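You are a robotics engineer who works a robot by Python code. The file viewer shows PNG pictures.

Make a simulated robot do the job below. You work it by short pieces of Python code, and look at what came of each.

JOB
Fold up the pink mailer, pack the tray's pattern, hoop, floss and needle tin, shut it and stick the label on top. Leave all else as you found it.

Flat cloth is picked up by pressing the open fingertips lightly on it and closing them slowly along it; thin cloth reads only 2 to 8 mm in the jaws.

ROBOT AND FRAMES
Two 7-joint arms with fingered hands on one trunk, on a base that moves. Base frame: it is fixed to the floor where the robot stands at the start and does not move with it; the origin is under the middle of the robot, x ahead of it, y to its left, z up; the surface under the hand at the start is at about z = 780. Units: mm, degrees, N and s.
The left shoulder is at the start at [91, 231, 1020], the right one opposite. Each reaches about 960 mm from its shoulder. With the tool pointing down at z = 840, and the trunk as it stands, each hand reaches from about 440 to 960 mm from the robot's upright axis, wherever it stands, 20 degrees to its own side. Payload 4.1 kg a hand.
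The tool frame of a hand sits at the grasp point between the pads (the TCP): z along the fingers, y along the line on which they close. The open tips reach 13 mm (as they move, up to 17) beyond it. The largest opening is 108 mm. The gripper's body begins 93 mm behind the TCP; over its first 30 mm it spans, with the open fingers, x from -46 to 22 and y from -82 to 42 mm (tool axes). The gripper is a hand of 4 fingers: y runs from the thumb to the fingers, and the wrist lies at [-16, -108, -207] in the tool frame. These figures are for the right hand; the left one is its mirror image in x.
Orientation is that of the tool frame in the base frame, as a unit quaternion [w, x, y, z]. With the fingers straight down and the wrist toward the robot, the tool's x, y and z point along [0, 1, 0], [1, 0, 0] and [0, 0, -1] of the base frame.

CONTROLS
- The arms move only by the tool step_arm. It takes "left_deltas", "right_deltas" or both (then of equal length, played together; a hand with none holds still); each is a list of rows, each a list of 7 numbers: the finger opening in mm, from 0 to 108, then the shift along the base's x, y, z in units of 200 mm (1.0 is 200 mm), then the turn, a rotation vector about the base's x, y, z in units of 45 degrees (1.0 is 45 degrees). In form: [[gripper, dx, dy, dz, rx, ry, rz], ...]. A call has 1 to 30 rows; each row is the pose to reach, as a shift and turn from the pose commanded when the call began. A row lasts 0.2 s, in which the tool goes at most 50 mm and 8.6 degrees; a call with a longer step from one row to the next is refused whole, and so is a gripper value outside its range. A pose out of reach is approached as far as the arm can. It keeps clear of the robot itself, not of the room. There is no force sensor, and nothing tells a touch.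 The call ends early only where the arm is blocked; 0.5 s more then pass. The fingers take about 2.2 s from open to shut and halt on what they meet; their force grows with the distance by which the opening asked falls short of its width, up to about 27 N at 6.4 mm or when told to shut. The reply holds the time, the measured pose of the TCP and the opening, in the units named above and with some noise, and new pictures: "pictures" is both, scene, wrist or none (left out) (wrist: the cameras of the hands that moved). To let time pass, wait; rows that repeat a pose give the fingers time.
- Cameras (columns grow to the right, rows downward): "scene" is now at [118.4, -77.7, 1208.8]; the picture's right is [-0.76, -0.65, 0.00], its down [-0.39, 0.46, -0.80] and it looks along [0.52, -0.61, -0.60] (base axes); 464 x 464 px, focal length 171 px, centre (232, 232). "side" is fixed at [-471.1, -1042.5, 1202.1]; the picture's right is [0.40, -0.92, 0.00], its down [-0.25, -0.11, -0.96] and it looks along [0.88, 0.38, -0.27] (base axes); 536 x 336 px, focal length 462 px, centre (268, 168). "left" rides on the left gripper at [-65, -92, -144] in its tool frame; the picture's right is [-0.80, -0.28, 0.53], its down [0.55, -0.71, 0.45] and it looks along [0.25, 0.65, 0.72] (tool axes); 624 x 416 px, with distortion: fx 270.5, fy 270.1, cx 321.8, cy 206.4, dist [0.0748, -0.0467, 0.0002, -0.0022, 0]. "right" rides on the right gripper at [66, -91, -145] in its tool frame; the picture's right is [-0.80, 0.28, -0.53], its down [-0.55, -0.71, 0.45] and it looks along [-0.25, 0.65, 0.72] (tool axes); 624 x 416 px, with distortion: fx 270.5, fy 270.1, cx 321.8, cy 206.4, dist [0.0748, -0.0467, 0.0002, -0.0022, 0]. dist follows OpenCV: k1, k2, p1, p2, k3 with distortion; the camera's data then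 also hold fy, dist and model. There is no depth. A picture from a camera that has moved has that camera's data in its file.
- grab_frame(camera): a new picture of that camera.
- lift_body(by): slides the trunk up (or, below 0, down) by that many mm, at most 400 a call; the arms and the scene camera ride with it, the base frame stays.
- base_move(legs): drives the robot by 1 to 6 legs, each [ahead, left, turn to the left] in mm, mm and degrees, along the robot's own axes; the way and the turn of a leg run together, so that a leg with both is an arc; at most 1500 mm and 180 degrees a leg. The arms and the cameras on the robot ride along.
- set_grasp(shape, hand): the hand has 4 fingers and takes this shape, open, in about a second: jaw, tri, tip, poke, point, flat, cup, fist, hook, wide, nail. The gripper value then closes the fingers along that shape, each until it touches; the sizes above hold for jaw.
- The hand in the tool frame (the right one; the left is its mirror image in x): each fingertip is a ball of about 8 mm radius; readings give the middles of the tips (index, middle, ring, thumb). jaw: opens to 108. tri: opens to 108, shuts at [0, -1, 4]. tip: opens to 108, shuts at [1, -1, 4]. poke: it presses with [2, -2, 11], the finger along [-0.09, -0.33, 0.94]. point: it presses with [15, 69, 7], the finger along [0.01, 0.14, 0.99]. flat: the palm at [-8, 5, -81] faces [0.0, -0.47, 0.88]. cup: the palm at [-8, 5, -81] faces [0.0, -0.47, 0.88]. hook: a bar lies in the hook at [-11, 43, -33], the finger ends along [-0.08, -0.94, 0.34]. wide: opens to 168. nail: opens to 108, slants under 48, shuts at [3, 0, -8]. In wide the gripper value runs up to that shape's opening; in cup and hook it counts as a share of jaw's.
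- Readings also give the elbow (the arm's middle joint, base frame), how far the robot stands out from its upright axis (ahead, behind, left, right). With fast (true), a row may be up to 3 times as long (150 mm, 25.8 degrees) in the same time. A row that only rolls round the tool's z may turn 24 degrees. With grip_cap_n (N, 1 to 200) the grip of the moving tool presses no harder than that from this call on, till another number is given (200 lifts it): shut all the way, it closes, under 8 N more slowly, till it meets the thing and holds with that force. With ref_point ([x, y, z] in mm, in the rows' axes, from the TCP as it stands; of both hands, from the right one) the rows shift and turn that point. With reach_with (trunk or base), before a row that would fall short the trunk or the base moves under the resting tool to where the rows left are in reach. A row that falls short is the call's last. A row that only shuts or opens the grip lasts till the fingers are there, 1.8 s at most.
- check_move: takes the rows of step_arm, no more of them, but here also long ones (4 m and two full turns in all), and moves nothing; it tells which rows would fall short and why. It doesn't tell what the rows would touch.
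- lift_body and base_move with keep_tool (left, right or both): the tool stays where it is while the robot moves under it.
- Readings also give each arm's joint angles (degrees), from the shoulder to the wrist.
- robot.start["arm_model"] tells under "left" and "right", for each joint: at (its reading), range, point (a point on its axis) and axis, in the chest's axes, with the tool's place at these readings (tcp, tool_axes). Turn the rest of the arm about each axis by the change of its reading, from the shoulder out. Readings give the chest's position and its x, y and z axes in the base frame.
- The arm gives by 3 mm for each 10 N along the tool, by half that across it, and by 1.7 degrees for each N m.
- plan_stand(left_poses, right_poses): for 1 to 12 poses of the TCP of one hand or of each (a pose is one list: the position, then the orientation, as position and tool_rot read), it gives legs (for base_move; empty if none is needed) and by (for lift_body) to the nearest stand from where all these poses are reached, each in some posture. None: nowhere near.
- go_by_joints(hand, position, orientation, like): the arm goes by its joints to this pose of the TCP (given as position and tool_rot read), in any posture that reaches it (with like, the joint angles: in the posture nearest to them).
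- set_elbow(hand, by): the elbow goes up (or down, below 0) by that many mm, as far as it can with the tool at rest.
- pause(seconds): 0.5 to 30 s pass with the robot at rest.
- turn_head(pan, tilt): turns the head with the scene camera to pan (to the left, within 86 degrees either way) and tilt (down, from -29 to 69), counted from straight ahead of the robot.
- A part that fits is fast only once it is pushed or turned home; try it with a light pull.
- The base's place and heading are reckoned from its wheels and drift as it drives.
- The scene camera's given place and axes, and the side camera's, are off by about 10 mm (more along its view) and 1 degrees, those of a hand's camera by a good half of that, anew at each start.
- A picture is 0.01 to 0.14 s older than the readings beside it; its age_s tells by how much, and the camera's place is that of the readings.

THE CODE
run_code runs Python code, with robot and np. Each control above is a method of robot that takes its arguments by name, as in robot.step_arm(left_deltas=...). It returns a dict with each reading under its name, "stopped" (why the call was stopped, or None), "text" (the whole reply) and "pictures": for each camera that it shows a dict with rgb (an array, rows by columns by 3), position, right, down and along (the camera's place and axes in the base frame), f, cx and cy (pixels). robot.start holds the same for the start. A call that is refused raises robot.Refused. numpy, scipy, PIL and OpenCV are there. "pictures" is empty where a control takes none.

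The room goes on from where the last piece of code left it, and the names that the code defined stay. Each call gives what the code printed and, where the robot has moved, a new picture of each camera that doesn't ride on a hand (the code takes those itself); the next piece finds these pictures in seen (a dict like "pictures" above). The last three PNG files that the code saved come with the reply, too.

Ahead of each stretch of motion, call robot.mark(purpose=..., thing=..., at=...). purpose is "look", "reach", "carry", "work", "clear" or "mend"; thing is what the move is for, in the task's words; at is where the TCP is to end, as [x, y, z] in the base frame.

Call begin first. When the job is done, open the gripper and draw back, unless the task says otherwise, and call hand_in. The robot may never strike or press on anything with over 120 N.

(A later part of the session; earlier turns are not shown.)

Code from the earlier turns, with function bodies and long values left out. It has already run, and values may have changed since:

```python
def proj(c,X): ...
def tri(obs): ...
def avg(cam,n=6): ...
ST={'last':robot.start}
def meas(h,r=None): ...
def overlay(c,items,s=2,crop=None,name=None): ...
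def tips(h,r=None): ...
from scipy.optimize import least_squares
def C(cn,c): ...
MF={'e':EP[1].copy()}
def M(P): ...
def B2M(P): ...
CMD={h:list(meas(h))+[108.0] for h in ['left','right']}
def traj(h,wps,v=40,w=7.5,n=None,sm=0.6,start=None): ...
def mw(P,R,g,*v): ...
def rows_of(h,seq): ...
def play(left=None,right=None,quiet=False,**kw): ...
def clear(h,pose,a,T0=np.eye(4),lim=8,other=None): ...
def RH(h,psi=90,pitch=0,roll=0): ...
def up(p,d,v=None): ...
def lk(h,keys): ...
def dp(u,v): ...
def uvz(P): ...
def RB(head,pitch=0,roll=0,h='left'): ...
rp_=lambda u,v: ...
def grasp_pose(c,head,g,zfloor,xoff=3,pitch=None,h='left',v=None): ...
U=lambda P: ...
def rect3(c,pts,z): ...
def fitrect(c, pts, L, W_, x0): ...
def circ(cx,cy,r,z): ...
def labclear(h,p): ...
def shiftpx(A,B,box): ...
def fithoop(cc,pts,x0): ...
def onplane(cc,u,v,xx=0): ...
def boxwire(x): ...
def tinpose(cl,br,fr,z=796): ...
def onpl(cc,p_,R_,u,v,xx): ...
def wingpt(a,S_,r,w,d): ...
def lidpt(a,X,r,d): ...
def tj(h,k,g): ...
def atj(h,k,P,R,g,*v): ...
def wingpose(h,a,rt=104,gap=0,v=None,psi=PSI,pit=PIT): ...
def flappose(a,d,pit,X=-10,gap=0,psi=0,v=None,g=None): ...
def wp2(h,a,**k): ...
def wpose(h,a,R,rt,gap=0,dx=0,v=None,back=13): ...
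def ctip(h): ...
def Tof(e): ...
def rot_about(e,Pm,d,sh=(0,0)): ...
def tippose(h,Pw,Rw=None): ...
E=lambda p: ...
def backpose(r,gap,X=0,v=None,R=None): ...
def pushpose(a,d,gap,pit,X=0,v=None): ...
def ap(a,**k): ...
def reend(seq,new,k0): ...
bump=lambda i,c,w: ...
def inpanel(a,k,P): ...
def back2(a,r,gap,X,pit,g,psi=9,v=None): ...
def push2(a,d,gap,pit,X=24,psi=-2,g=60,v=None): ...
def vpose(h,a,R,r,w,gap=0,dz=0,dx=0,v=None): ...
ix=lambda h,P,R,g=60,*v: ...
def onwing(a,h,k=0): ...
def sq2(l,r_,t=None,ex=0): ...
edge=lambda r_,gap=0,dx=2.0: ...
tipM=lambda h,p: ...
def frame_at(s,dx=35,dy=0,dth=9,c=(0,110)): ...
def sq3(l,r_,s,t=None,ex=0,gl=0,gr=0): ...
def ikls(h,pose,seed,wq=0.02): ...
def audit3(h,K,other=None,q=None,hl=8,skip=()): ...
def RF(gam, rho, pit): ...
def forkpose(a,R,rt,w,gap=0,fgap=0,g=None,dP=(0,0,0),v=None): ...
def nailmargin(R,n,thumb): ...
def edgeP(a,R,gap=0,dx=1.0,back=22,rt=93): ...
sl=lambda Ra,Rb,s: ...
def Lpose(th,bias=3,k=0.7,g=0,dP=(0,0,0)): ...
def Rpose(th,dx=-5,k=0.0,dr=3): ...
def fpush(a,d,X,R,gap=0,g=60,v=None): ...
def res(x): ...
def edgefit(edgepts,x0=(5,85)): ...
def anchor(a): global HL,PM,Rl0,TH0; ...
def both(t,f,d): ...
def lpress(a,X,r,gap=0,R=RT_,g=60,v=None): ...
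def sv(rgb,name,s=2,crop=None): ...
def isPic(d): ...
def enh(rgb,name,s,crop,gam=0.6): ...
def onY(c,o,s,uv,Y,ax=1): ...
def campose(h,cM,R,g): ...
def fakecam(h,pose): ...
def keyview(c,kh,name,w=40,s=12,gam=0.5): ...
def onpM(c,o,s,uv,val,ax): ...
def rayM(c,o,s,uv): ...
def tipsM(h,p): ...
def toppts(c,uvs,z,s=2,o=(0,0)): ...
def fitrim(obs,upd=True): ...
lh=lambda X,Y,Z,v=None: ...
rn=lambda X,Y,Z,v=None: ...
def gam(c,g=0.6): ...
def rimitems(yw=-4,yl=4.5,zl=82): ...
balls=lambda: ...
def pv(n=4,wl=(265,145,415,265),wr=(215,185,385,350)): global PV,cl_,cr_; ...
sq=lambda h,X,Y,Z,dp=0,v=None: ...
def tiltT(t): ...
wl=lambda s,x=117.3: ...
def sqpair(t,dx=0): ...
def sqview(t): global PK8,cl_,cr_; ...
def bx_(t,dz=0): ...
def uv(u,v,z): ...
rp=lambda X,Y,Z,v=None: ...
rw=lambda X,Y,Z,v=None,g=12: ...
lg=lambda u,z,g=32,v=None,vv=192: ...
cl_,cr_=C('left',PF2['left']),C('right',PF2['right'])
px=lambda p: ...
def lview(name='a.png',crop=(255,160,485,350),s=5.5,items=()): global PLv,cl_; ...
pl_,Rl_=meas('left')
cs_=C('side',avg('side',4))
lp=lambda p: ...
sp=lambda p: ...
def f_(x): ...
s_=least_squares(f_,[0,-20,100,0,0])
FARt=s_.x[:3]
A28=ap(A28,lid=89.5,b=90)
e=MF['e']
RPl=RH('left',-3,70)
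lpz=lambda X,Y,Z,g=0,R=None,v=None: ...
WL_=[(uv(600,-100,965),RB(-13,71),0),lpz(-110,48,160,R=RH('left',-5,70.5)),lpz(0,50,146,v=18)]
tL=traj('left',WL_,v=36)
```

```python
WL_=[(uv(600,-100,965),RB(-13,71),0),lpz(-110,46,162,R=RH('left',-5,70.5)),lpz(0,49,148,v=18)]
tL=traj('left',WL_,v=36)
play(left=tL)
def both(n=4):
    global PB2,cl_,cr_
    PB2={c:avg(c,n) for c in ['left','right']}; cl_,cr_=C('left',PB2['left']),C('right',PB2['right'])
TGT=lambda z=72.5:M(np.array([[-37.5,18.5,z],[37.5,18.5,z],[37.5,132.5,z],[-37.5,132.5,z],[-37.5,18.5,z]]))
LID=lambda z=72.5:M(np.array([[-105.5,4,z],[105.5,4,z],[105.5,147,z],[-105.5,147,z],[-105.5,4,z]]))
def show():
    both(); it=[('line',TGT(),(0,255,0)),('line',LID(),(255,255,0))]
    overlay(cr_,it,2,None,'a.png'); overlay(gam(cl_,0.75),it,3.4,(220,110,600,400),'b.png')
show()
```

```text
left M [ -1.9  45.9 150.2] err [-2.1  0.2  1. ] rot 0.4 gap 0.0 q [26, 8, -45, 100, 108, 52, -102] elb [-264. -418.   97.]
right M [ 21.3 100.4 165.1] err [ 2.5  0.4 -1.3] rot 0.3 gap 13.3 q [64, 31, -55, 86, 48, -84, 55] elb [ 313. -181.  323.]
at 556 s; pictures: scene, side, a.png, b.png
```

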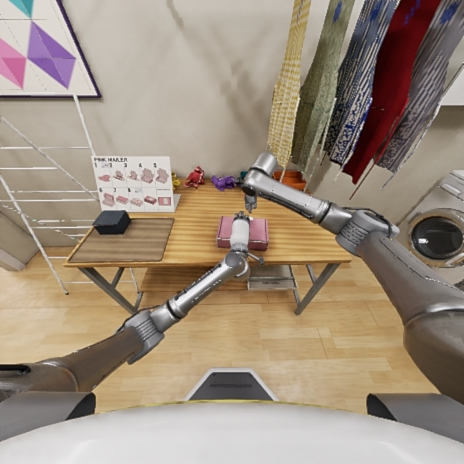

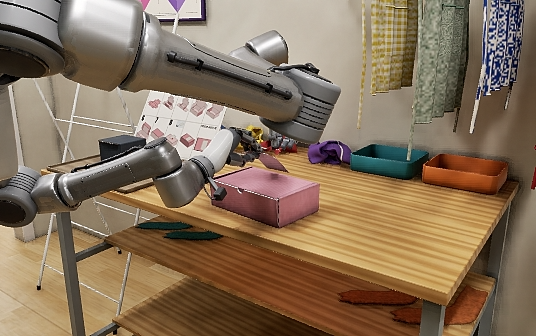

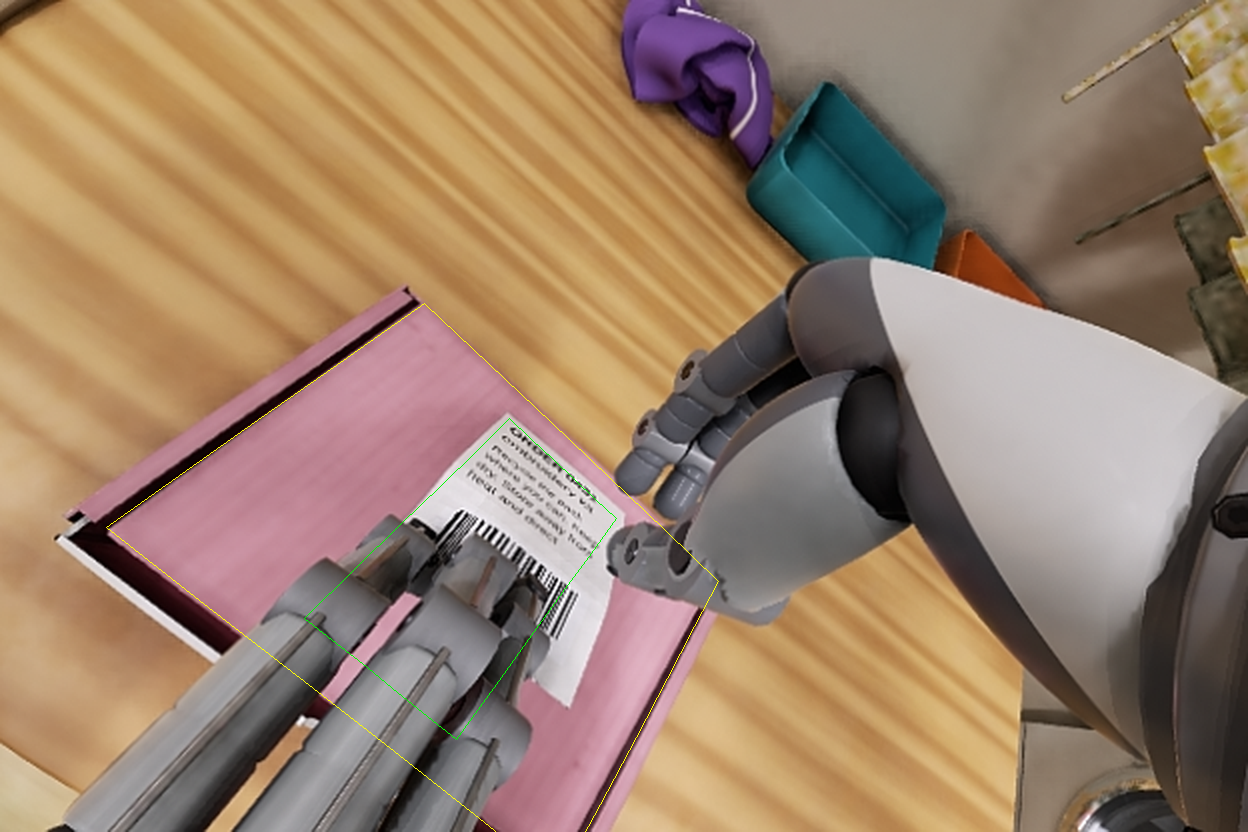

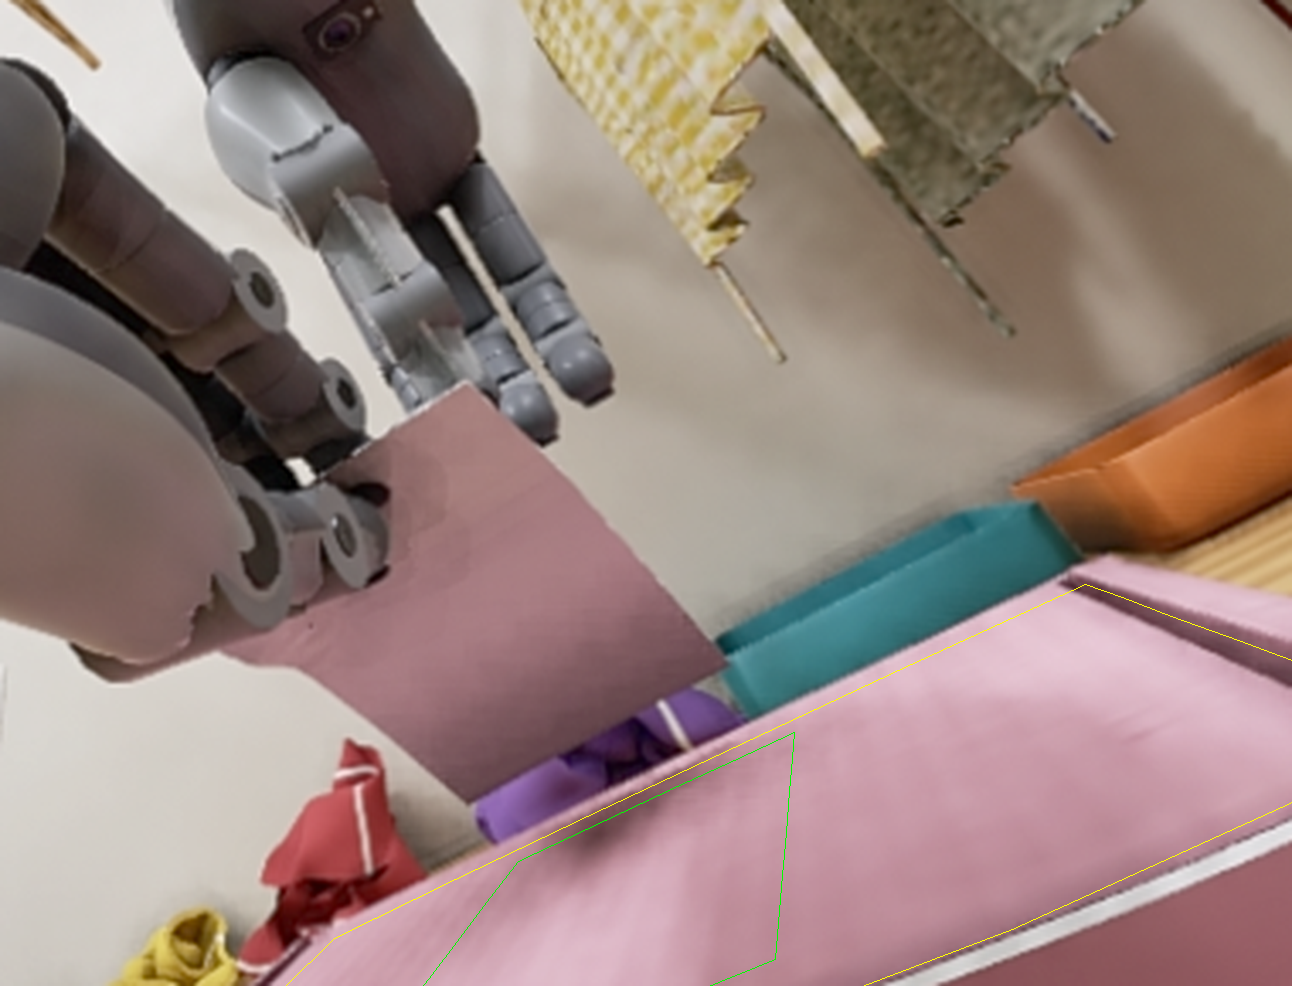

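```python
lp=lambda p:(220+p[0]/3.4,110+p[1]/3.4); r2=lambda p:(p[0]/2,p[1]/2)
for nm,a_,b_ in [('BL',(473,804),(507,412)),('BR',(728,662),(626,520)),('FR',(467,382),(570,709)),('lid BL',(330,930),(421,304))]:
    X,r=tri([(cl_,)+lp(a_),(cr_,)+r2(b_)]); print(nm,B2M(X).round(1),r)
print('lid by right cam',[onY(cr_,(0,0),2,q_,72,2)[:2].tolist() for q_ in [(110,531),(421,304),(700,607),(583,830),(497,832)]])
print('lid BR by left',onY(cl_,(220,110),3.4,(1060,580),147,1))
enh(cr_['rgb'],'a.png',8,(195,190,335,365),0.9)
```

```text
BL [-39.7 127.2  88.8] [array([-0.3,  0.2]), array([0.4, 0.1])]
BR [ 35.4 126.3  92. ] [array([ 0.8, -1.1]), array([-1. , -0.5])]
FR [ 36.4  41.  157.5] [array([ 0.5, -0.7]), array([-0.8, -0.5])]
lid BL [-105.   144.6   75.2] [array([-0.6,  0.4]), array([0.7, 0.2])]
lid by right cam [[-104.0, 3.8], [-106.5, 145.9], [103.1, 128.6], [104.4, 21.9], [72.7, 4.0]]
lid BR by left [102.1 147.   75.2]
at 556 s; pictures: a.png
```

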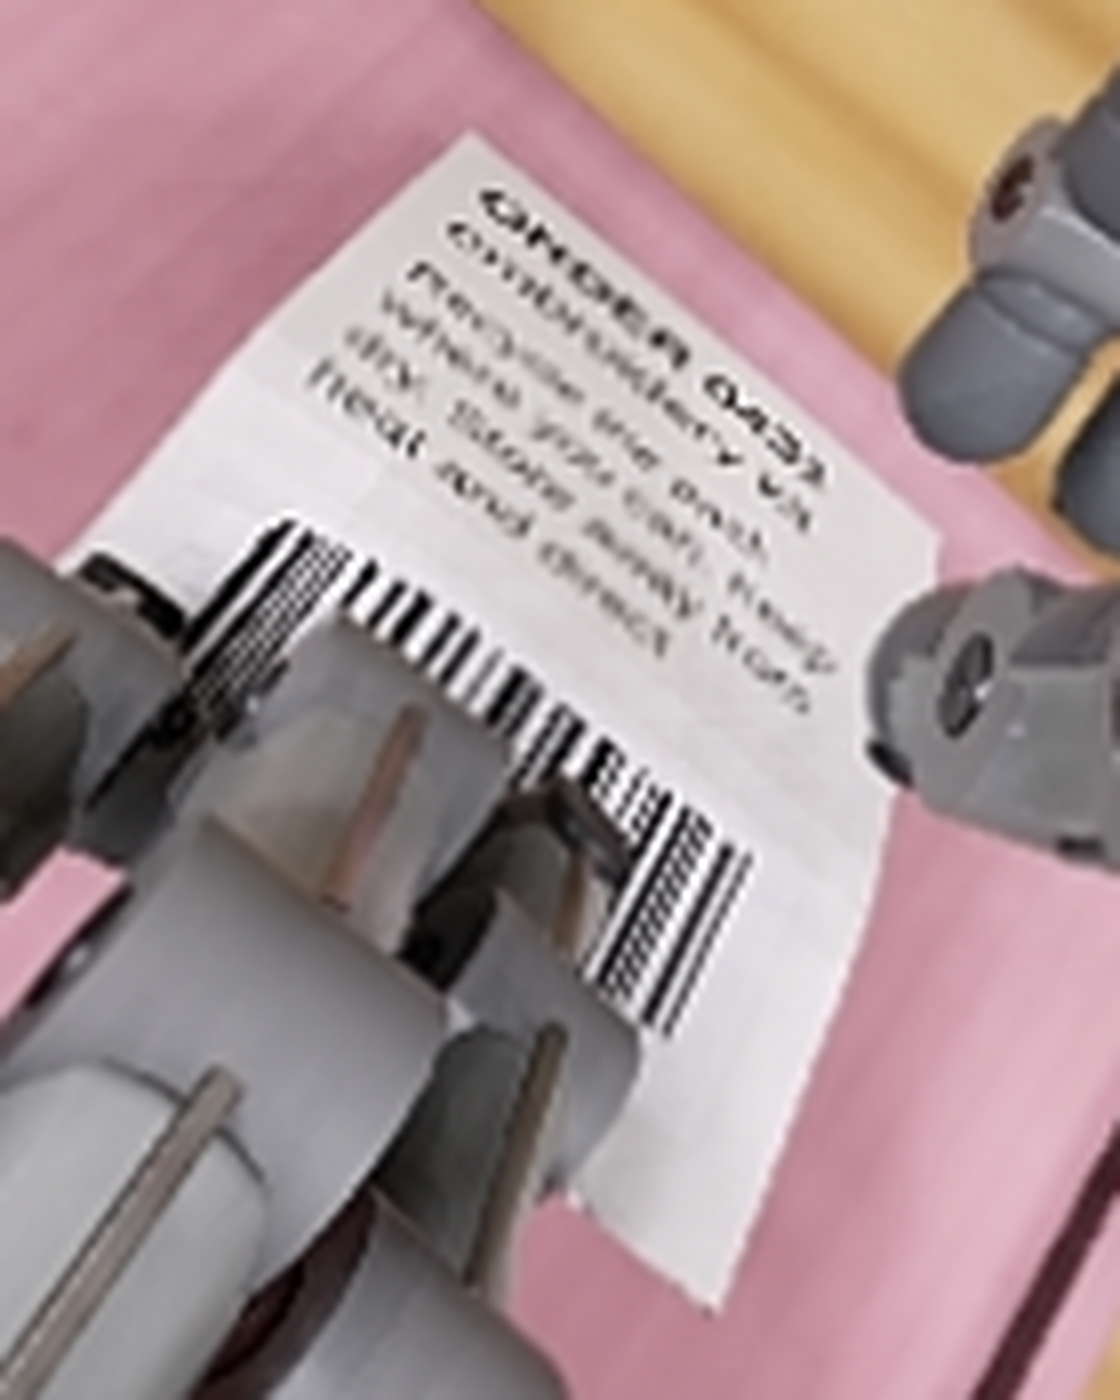

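```python
RW2=RH('right',2,-15,-4)
rw=lambda X,Y,Z,v=None,g=4: atj('right','middle',(X,Y,Z),RW2,g,*([v] if v else []))
print(tipsM('right',rw(0,116,82)),RW2[:,0].round(2))
ringz=(RW2@np.array([-28,10,0.]))[2]-(RW2@np.array([-10,10,4.]))[2]; print('ring above middle',ringz)
WL_=[lpz(1.5,52,133,v=10),lpz(1.5,44.5,118,v=8),lpz(1.5,39.3,105,v=8)]
WR_=[rw(8,120,135,12),rw(0,116,92,12)]
tL=traj('left',WL_,v=10,sm=0.4); tR=traj('right',WR_,v=12,n=len(tL))
for a_,b_ in zip(tL,tR): print(B2M(a_[0]).round(),B2M(b_[0]).round(),{str(k):v for k,v in clear('right',b_,A28,lim=12,other=a_).items()})
print(robot.check_move(left_deltas=rows_of('left',tL),right_deltas=rows_of('right',tR))['text'])
```

```text
{'index': array([-18.7, 115. ,  80.7]), 'middle': array([  0., 116.,  82.]), 'thumb': array([-10. ,  95.6,  88.2])} [-1.  -0.1 -0.1]
ring above middle 5.067123949819468
[  1.  47. 144.] [ 15. 102. 161.] {'OTHER/thumb': 5.4}
[  1.  48. 136.] [  7. 106. 152.] {'OTHER/thumb': 8.3}
[  2.  46. 129.] [  0. 109. 142.] {}
[  2.  43. 123.] [ -4. 110. 130.] {}
[  2.  40. 116.] [ -6. 109. 117.] {}
[  2.  38. 110.] [ -9. 107. 105.] {}
[  2.  36. 106.] [-10. 107.  98.] {'lid/index': 9.5, 'lid/middle': 10.8}
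every row is in reach
left fingertips at the last pose, as now bent (base frame): [[498.0, -599.0, 890.0], [504.0, -581.0, 891.0], [503.0, -561.0, 888.0], [496.0, -590.0, 880.0]]
right fingertips at the last pose, as now bent (base frame): [[579.0, -599.0, 871.0], [575.0, -616.0, 871.0], [571.0, -634.0, 875.0], [552.0, -599.0, 879.0]]
at 556 s; pictures: scene, side
```

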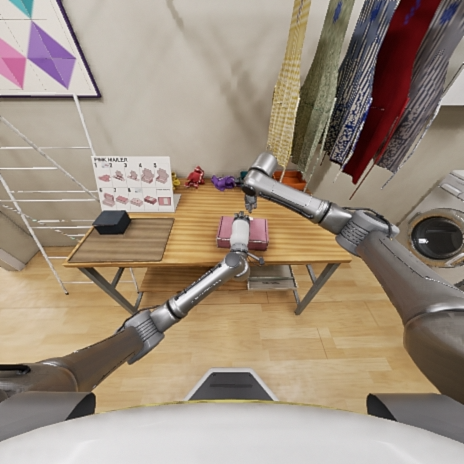

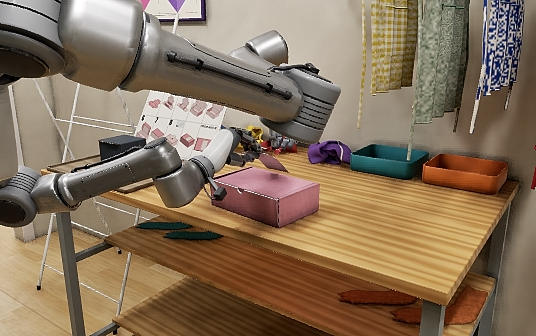

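```python
RW2=RH('right',2,-15,6)
print(tipsM('right',rw(0,116,82)),(RW2@np.array([-28,10,0.]))[2]-(RW2@np.array([-10,10,4.]))[2])
WR_=[rw(8,120,135,12),rw(0,116,93,12)]
tR=traj('right',WR_,v=12,n=len(tL)+1)
play(left=tL,right=tR)
show(); print([B2M(t).round(1).tolist() for t in tips('right')])
```

```text
{'index': array([-18.7, 115.9,  83.9]), 'middle': array([  0., 116.,  82.]), 'thumb': array([-9.8, 96.1, 89.9])} 2.025136173639054
left M [  1.7  36.3 107.3] err [0.1 0.2 1.1] rot 0.4 gap 0.0 q [24, 7, -48, 95, 101, 53, -94] elb [-254. -433.   87.]
right M [ -7.5 107.8 101.1] err [1.7 0.5 0.7] rot 0.3 gap 3.2 q [62, 24, -54, 74, 47, -80, 62] elb [ 275. -188.  291.]
[[-16.1, 116.2, 95.7], [2.1, 116.5, 93.2], [19.5, 116.9, 95.3], [-8.3, 97.1, 100.5]]
at 559 s; pictures: scene, side, a.png, b.png
```

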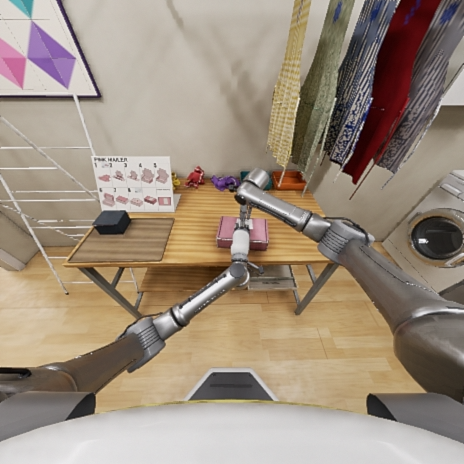

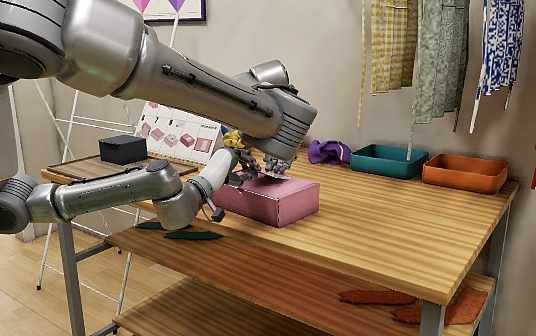

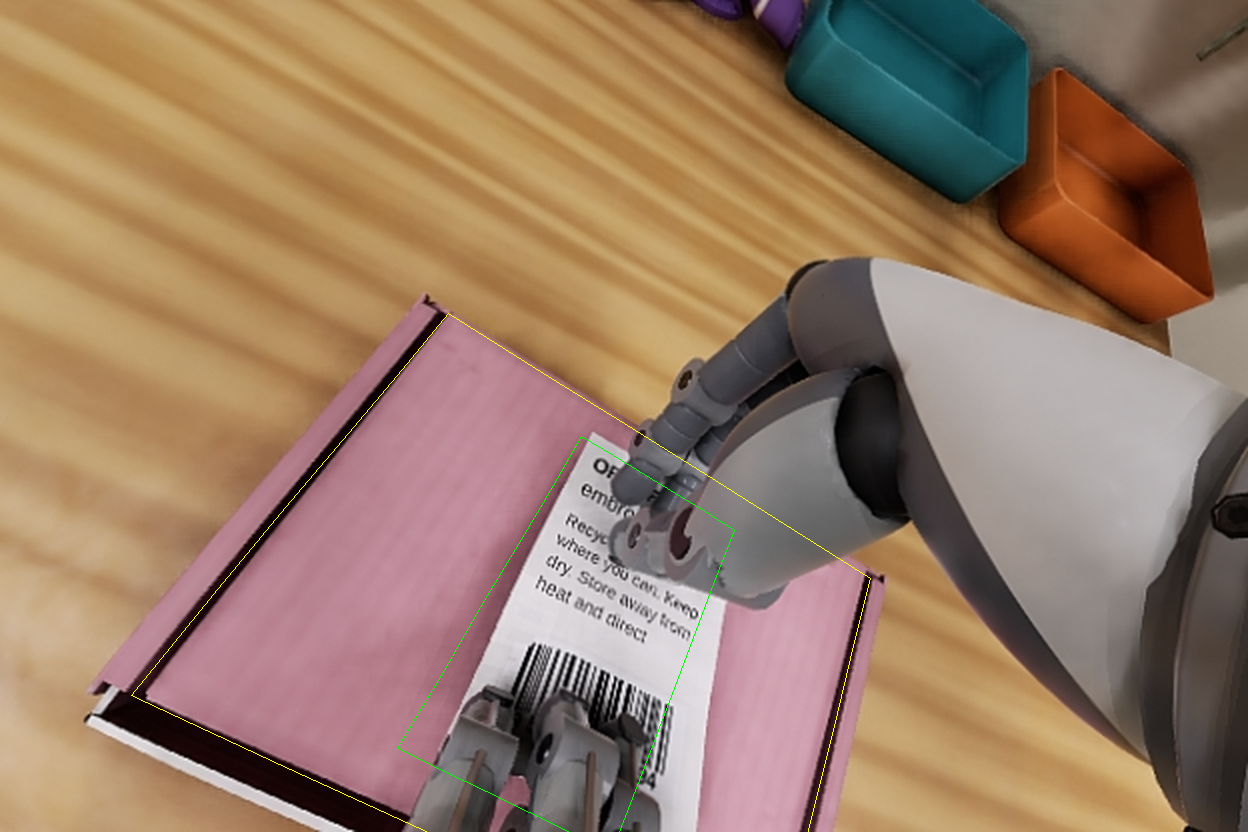

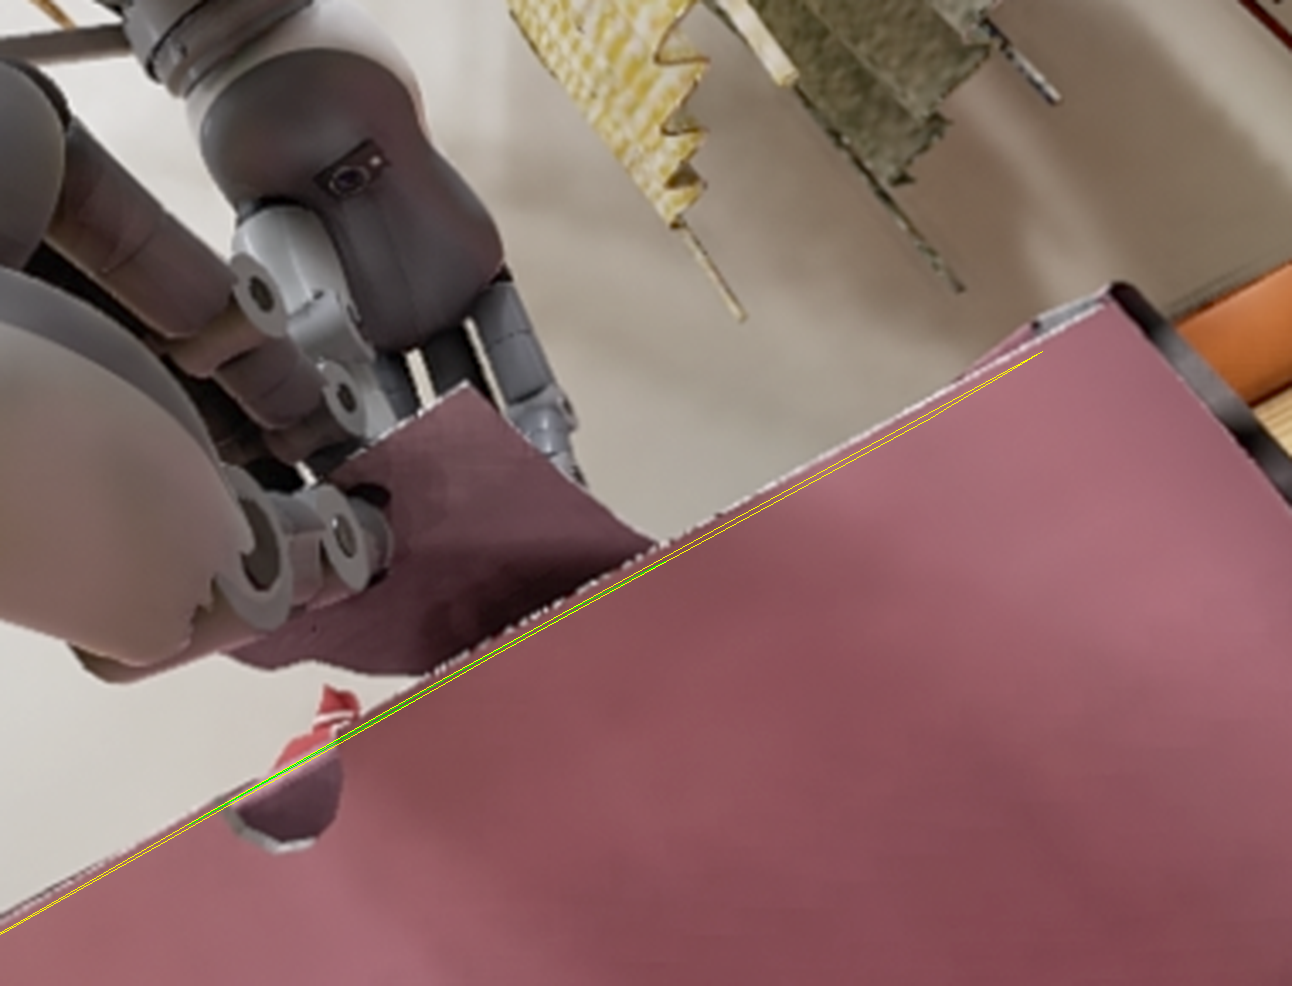

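```python
print('lid',[onY(cr_,(0,0),2,q_,z_,2)[:2].tolist() for q_,z_ in [((145,700),71),((446,314),73),((861,575),73),((806,830),71.5),((412,819),71)]])
print('label BL',onY(cr_,(0,0),2,(592,432),73,2))
X,r=tri([(cl_,)+lp((466,381)),(cr_,)+r2((695,850))]); 
print('left edge',[onY(cr_,(0,0),2,q_,z_,2)[:2].tolist() for q_,z_ in [((560,497),73.5)]])
print('pinch',B2M(meas('left')[0]+meas('left')[1]@np.array([0,0,3.5])))
```

```text
lid [[-102.4, 3.9], [-106.0, 146.2], [100.1, 145.6], [105.1, 49.2], [-23.4, 4.9]]
label BL [-34.8 136.1  73. ]
left edge [[-33.1, 106.8]]
pinch [  1.6  39.5 106.1]
at 559 s; pictures: none, as the robot has not moved
```

```python
pa=up(CMD['left'],(-3,-4.5,-1))
tL=traj('left',[pa],v=4,sm=0.3,n=2)
tR=traj('right',[rw(-1,117,86,3),rw(-1.5,117,78,4)],sm=0.3)
robot.mark(purpose='work',thing='label (press it onto the lid)',at=tR[-1][0].round().tolist())
play(left=tL,right=tR)
show(); print([B2M(t).round(1).tolist() for t in tips('right')],ST['last']['right_fingertips'])
```

```text
left M [ -3.1  31.7 106.5] err [-1.8  0.1  1.3] rot 0.5 gap 0.0 q [23, 7, -48, 96, 101, 53, -94] elb [-257. -437.   86.]
right M [ -9.5 107.3  89. ] err [ 1.3 -1.   3.6] rot 0.5 gap 3.2 q [61, 23, -54, 73, 46, -78, 62] elb [ 270. -189.  285.]
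[[-18.1, 114.2, 84.9], [0.4, 115.3, 81.7], [17.5, 116.5, 83.2], [-10.3, 96.6, 88.4]] [[8.1, 8.0, 3.1], [-10.7, 9.2, 3.9], [-27.5, 9.4, 0.4], [0.8, -10.2, 3.5]]
at 560 s; pictures: scene, side, a.png, b.png
```

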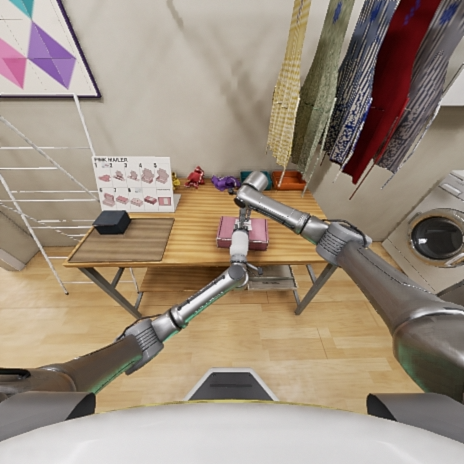

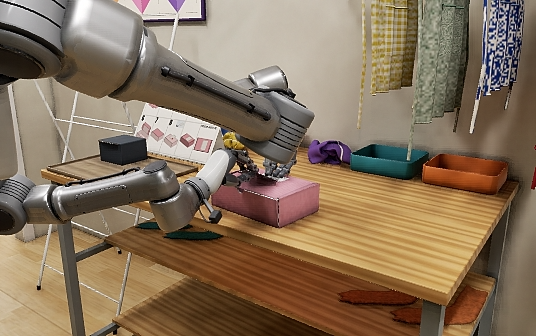

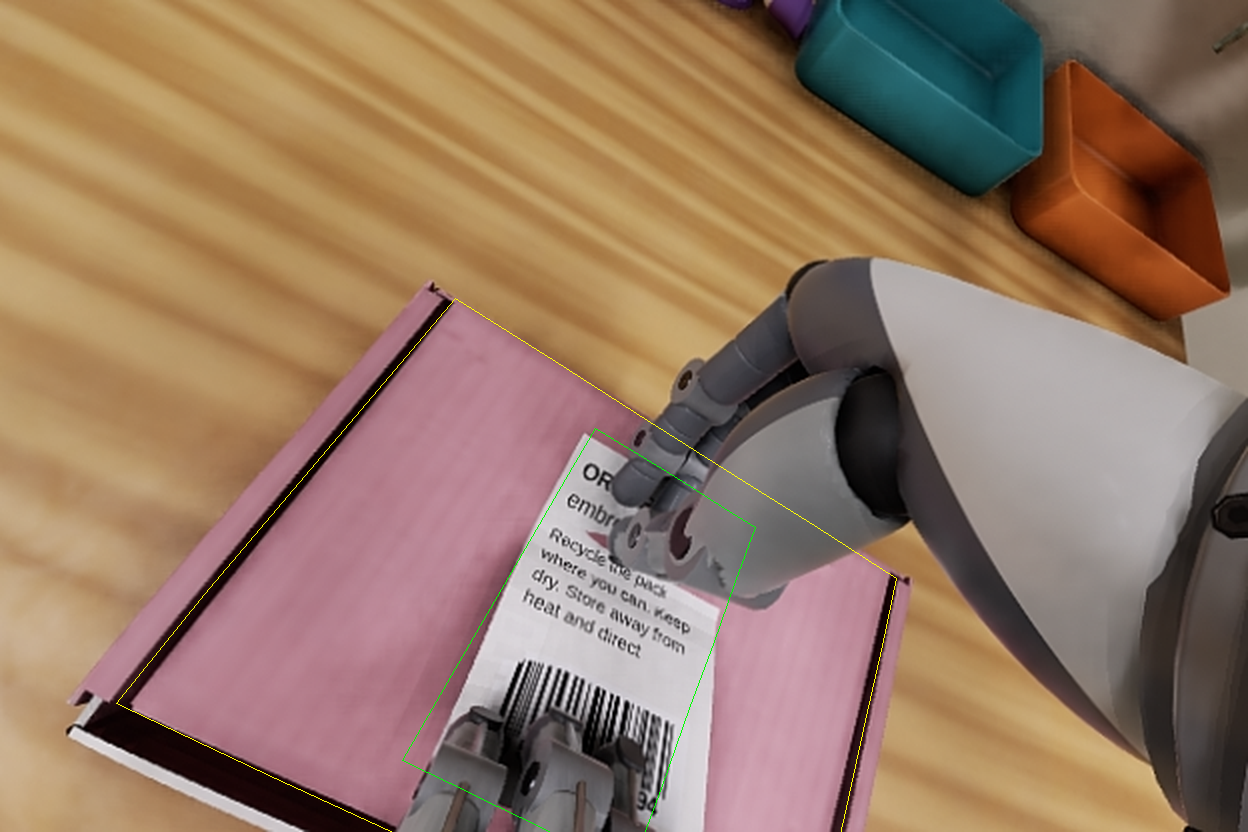

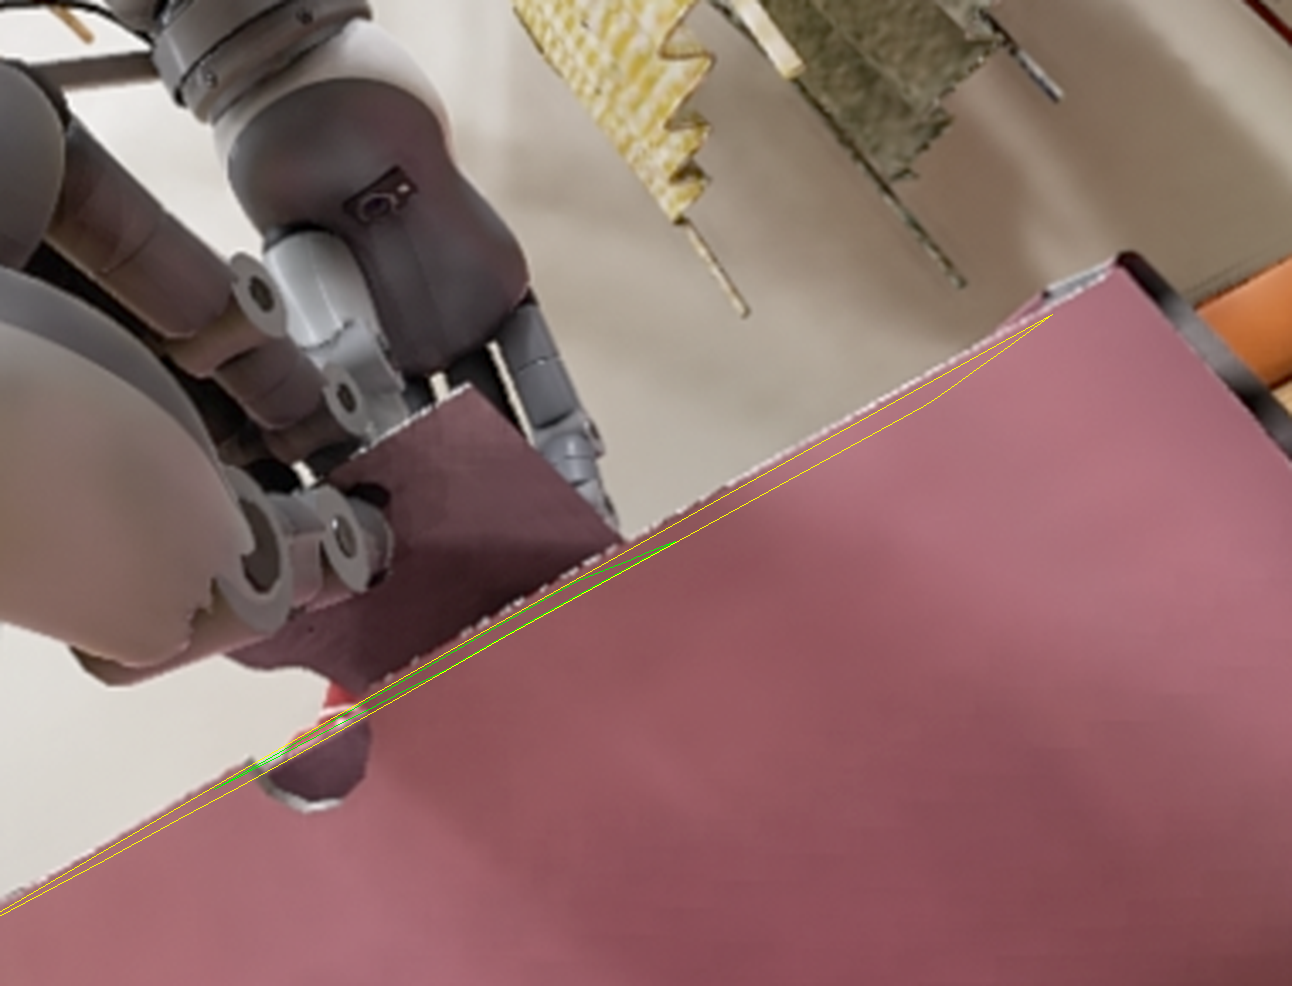

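```python
import inspect
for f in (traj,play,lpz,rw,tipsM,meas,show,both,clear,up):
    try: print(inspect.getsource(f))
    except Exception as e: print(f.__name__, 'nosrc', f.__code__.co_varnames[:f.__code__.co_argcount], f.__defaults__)
show()
print(tipsM('right'),tipsM('left'))
```

```text
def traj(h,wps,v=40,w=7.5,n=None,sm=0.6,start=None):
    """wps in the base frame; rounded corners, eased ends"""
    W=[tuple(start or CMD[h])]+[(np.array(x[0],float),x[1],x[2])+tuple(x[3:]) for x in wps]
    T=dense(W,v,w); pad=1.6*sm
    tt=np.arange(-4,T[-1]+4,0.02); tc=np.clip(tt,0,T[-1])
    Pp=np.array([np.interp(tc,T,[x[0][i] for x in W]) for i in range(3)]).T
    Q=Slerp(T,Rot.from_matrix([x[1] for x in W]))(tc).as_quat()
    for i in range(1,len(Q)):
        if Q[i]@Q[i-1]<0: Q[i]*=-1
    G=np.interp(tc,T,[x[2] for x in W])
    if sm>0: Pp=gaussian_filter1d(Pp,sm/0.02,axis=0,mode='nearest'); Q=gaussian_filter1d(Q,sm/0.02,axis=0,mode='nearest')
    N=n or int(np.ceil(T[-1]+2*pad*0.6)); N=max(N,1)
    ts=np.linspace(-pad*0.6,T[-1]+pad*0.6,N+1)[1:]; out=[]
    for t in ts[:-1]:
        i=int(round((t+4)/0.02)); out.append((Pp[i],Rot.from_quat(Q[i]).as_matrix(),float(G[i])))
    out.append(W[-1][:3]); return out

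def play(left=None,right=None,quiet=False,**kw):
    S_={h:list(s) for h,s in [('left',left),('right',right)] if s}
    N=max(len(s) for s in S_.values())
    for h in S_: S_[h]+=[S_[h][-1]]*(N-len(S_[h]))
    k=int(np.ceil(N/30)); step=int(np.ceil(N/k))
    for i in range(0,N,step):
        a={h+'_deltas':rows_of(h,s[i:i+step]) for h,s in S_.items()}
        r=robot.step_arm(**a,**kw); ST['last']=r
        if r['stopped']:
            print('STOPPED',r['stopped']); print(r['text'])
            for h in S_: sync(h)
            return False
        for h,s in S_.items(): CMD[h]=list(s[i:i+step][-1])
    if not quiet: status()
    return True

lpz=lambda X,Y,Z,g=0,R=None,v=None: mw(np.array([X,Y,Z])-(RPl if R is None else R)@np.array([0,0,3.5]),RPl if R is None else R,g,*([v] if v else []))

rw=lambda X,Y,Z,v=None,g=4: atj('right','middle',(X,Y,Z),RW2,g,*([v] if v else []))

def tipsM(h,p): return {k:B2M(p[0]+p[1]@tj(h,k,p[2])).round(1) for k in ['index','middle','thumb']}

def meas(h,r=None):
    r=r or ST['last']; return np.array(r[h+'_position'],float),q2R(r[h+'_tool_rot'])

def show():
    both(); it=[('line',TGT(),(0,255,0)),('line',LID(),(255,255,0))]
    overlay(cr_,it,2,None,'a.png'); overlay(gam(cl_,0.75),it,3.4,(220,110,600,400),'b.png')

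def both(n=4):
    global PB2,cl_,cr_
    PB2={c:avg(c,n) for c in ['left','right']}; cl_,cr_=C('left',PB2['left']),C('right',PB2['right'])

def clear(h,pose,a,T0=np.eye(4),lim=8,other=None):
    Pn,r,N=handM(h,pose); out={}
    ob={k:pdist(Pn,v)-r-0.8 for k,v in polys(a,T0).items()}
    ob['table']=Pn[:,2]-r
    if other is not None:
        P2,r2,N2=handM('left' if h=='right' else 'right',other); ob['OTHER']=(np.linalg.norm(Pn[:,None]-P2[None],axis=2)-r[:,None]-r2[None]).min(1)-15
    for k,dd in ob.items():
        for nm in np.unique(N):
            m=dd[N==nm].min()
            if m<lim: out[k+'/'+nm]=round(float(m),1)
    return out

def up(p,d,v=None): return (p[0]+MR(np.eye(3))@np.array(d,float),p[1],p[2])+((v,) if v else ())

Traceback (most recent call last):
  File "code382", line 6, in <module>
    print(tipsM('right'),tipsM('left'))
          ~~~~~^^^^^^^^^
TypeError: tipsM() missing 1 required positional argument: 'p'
at 560 s; pictures: a.png, b.png
```

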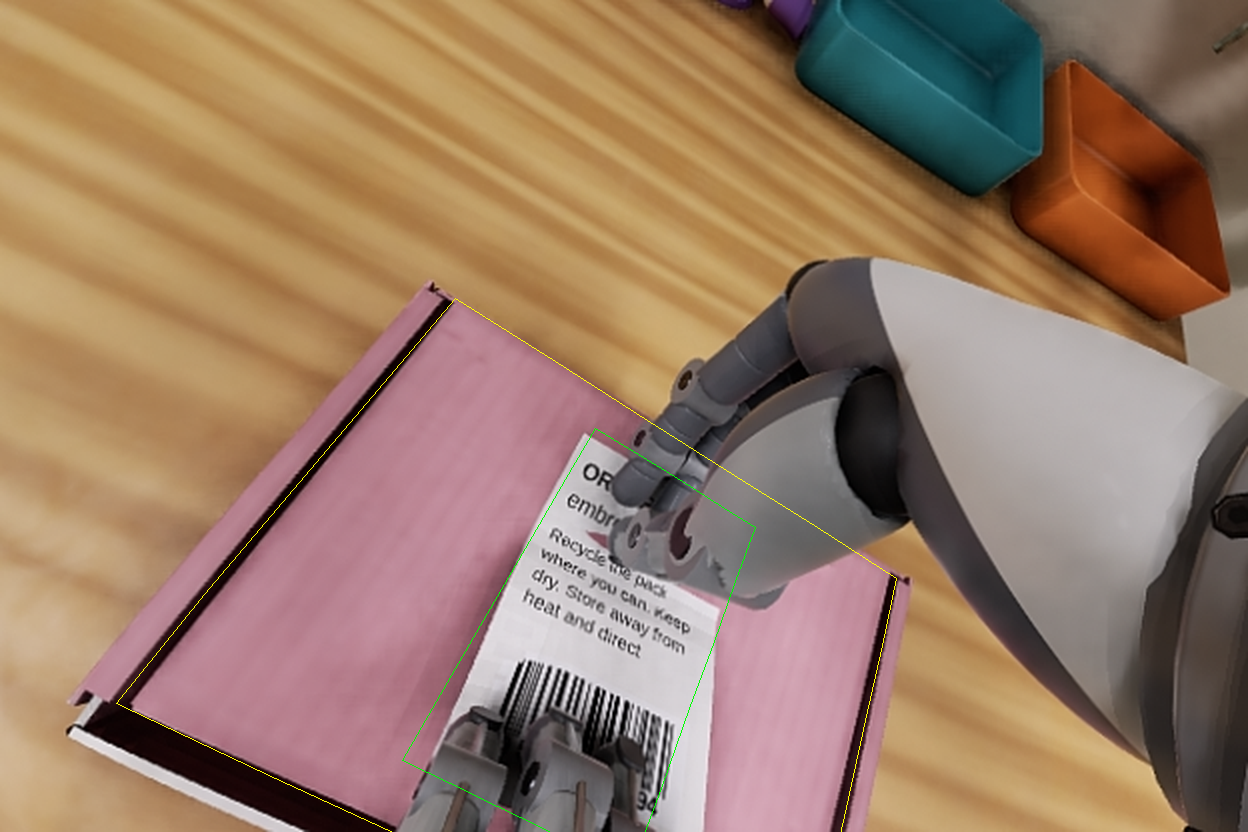

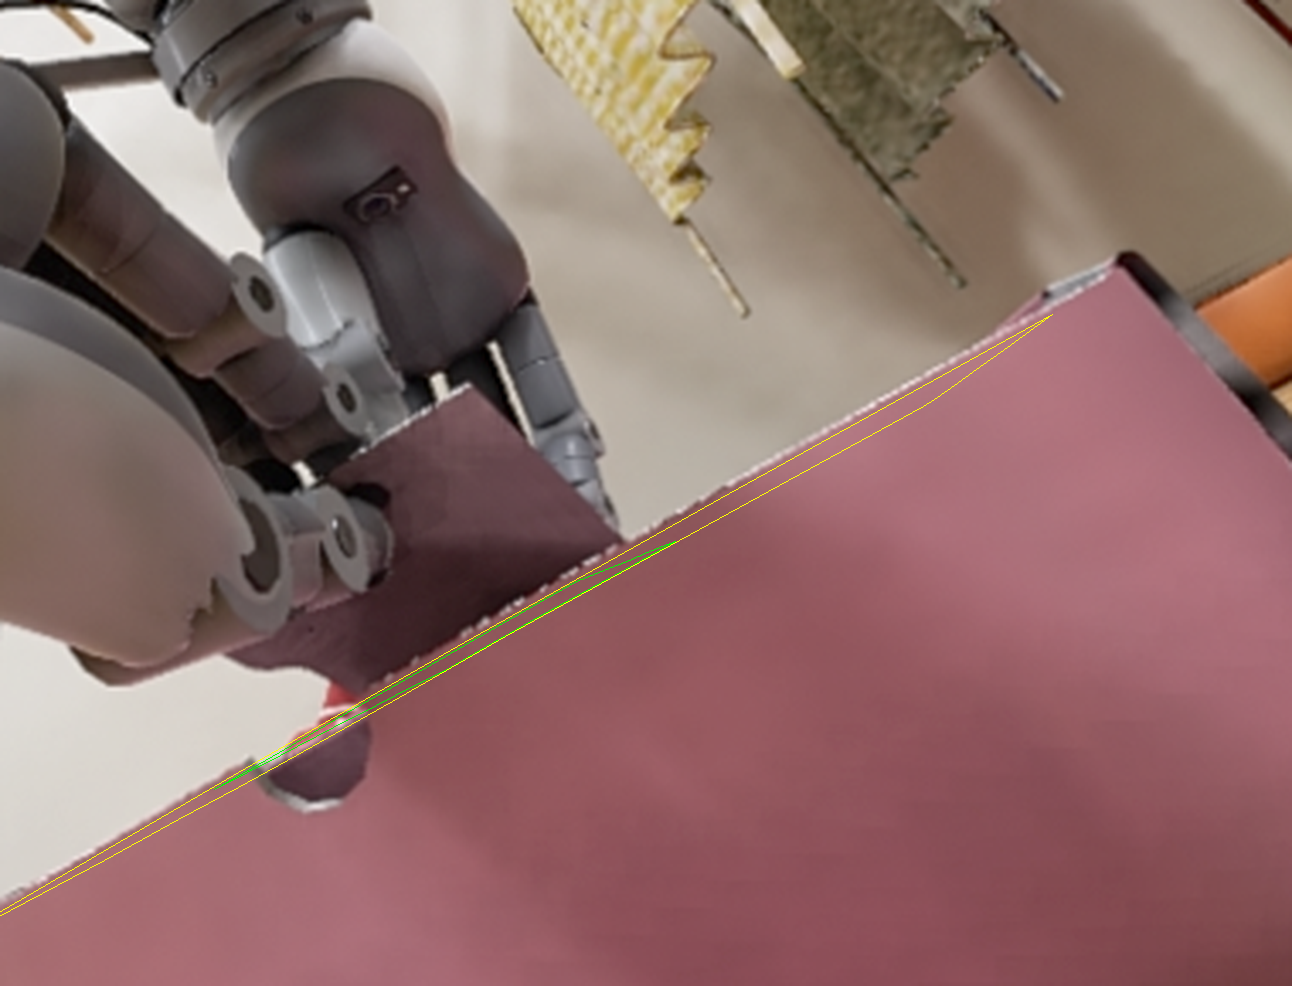

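```python
print(tipsM('right',tuple(meas('right'))+(4,)),tipsM('left',tuple(meas('left'))+(0,)))
wl=[lpz(-3,32,106.5,14),lpz(-3,-25,106.5,14,None,25)]
for w in wl+[lpz(-3,10,106.5,14),lpz(-3,-10,106.5,14)]:
    print(tipsM('left',w),clear('left',w[:3],A28,lim=14,other=CMD['right']))
L=[wl[0][:3]]*2+traj('left',wl[1:],v=25,start=wl[0][:3])
print(len(L))
print(robot.check_move(left_deltas=rows_of('left',L))['text'][:600])
```

```text
{'index': array([-19. , 115.9,  83.5]), 'middle': array([ -0.3, 116. ,  81.5]), 'thumb': array([-10. ,  96.1,  89.5])} {'index': array([  5.3,  38.6, 112.7]), 'middle': array([-13.5,  37.5, 112.6]), 'thumb': array([-2. , 31. , 97.2])}
{'index': array([  5.5,  38.1, 120.4]), 'middle': array([-13.3,  37.1, 120.4]), 'thumb': array([-2.9, 25.6, 91.9])} {'f/thumb': 8.2, 'lid/thumb': 6.5, 'flap/thumb': 6.6}
{'index': array([  5.5, -18.9, 120.4]), 'middle': array([-13.3, -19.9, 120.4]), 'thumb': array([ -2.9, -31.4,  91.9])} {}
{'index': array([  5.5,  16.1, 120.4]), 'middle': array([-13.3,  15.1, 120.4]), 'thumb': array([-2.9,  3.6, 91.9])} {'f/thumb': 10.8, 'lid/thumb': 9.8, 'flap/thumb': 9.9}
{'index': array([  5.5,  -3.9, 120.4]), 'middle': array([-13.3,  -4.9, 120.4]), 'thumb': array([ -2.9, -16.4,  91.9])} {}
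6
every row is in reach
left fingertips at the last pose, as now bent (base frame): [[440.0, -572.0, 892.0], [446.0, -555.0, 892.0], [444.0, -536.0, 889.0], [437.0, -564.0, 881.0]]
at 560 s; pictures: scene, side
```

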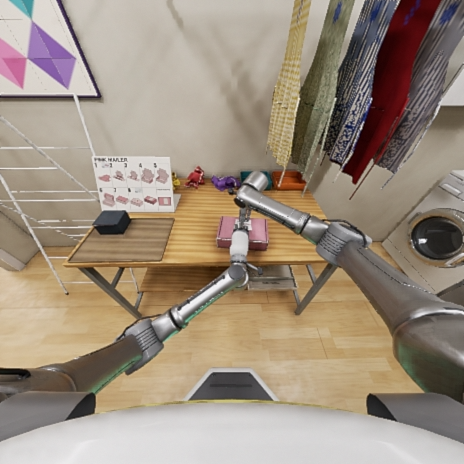

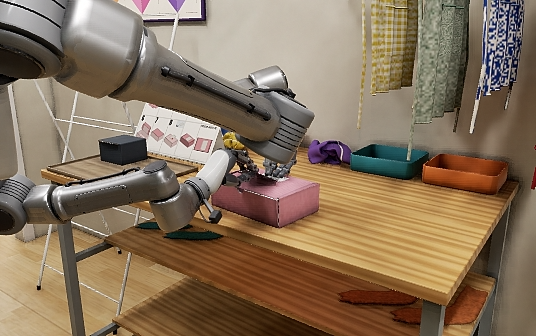

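```python
wl=[lpz(-3,32,107,14),lpz(-3,-40,107,14,None,25)]
L=[wl[0][:3]]+traj('left',wl[1:],v=25,start=wl[0][:3])
robot.mark(purpose='clear',thing='label',at=[float(x) for x in L[-1][0]])
play(left=L)
show()
```

```text
left M [ -3.  -44.7 108.8] err [-0.1 -1.4  0.6] rot 0.4 gap 15.6 q [15, 10, -52, 108, 100, 55, -100] elb [-273. -492.   68.]
right M [-10.1 107.2  88.9] err [ 0.7 -1.1  3.5] rot 0.4 gap 3.8 q [61, 23, -55, 73, 46, -78, 62] elb [ 270. -190.  288.]
at 563 s; pictures: scene, side, a.png, b.png
```

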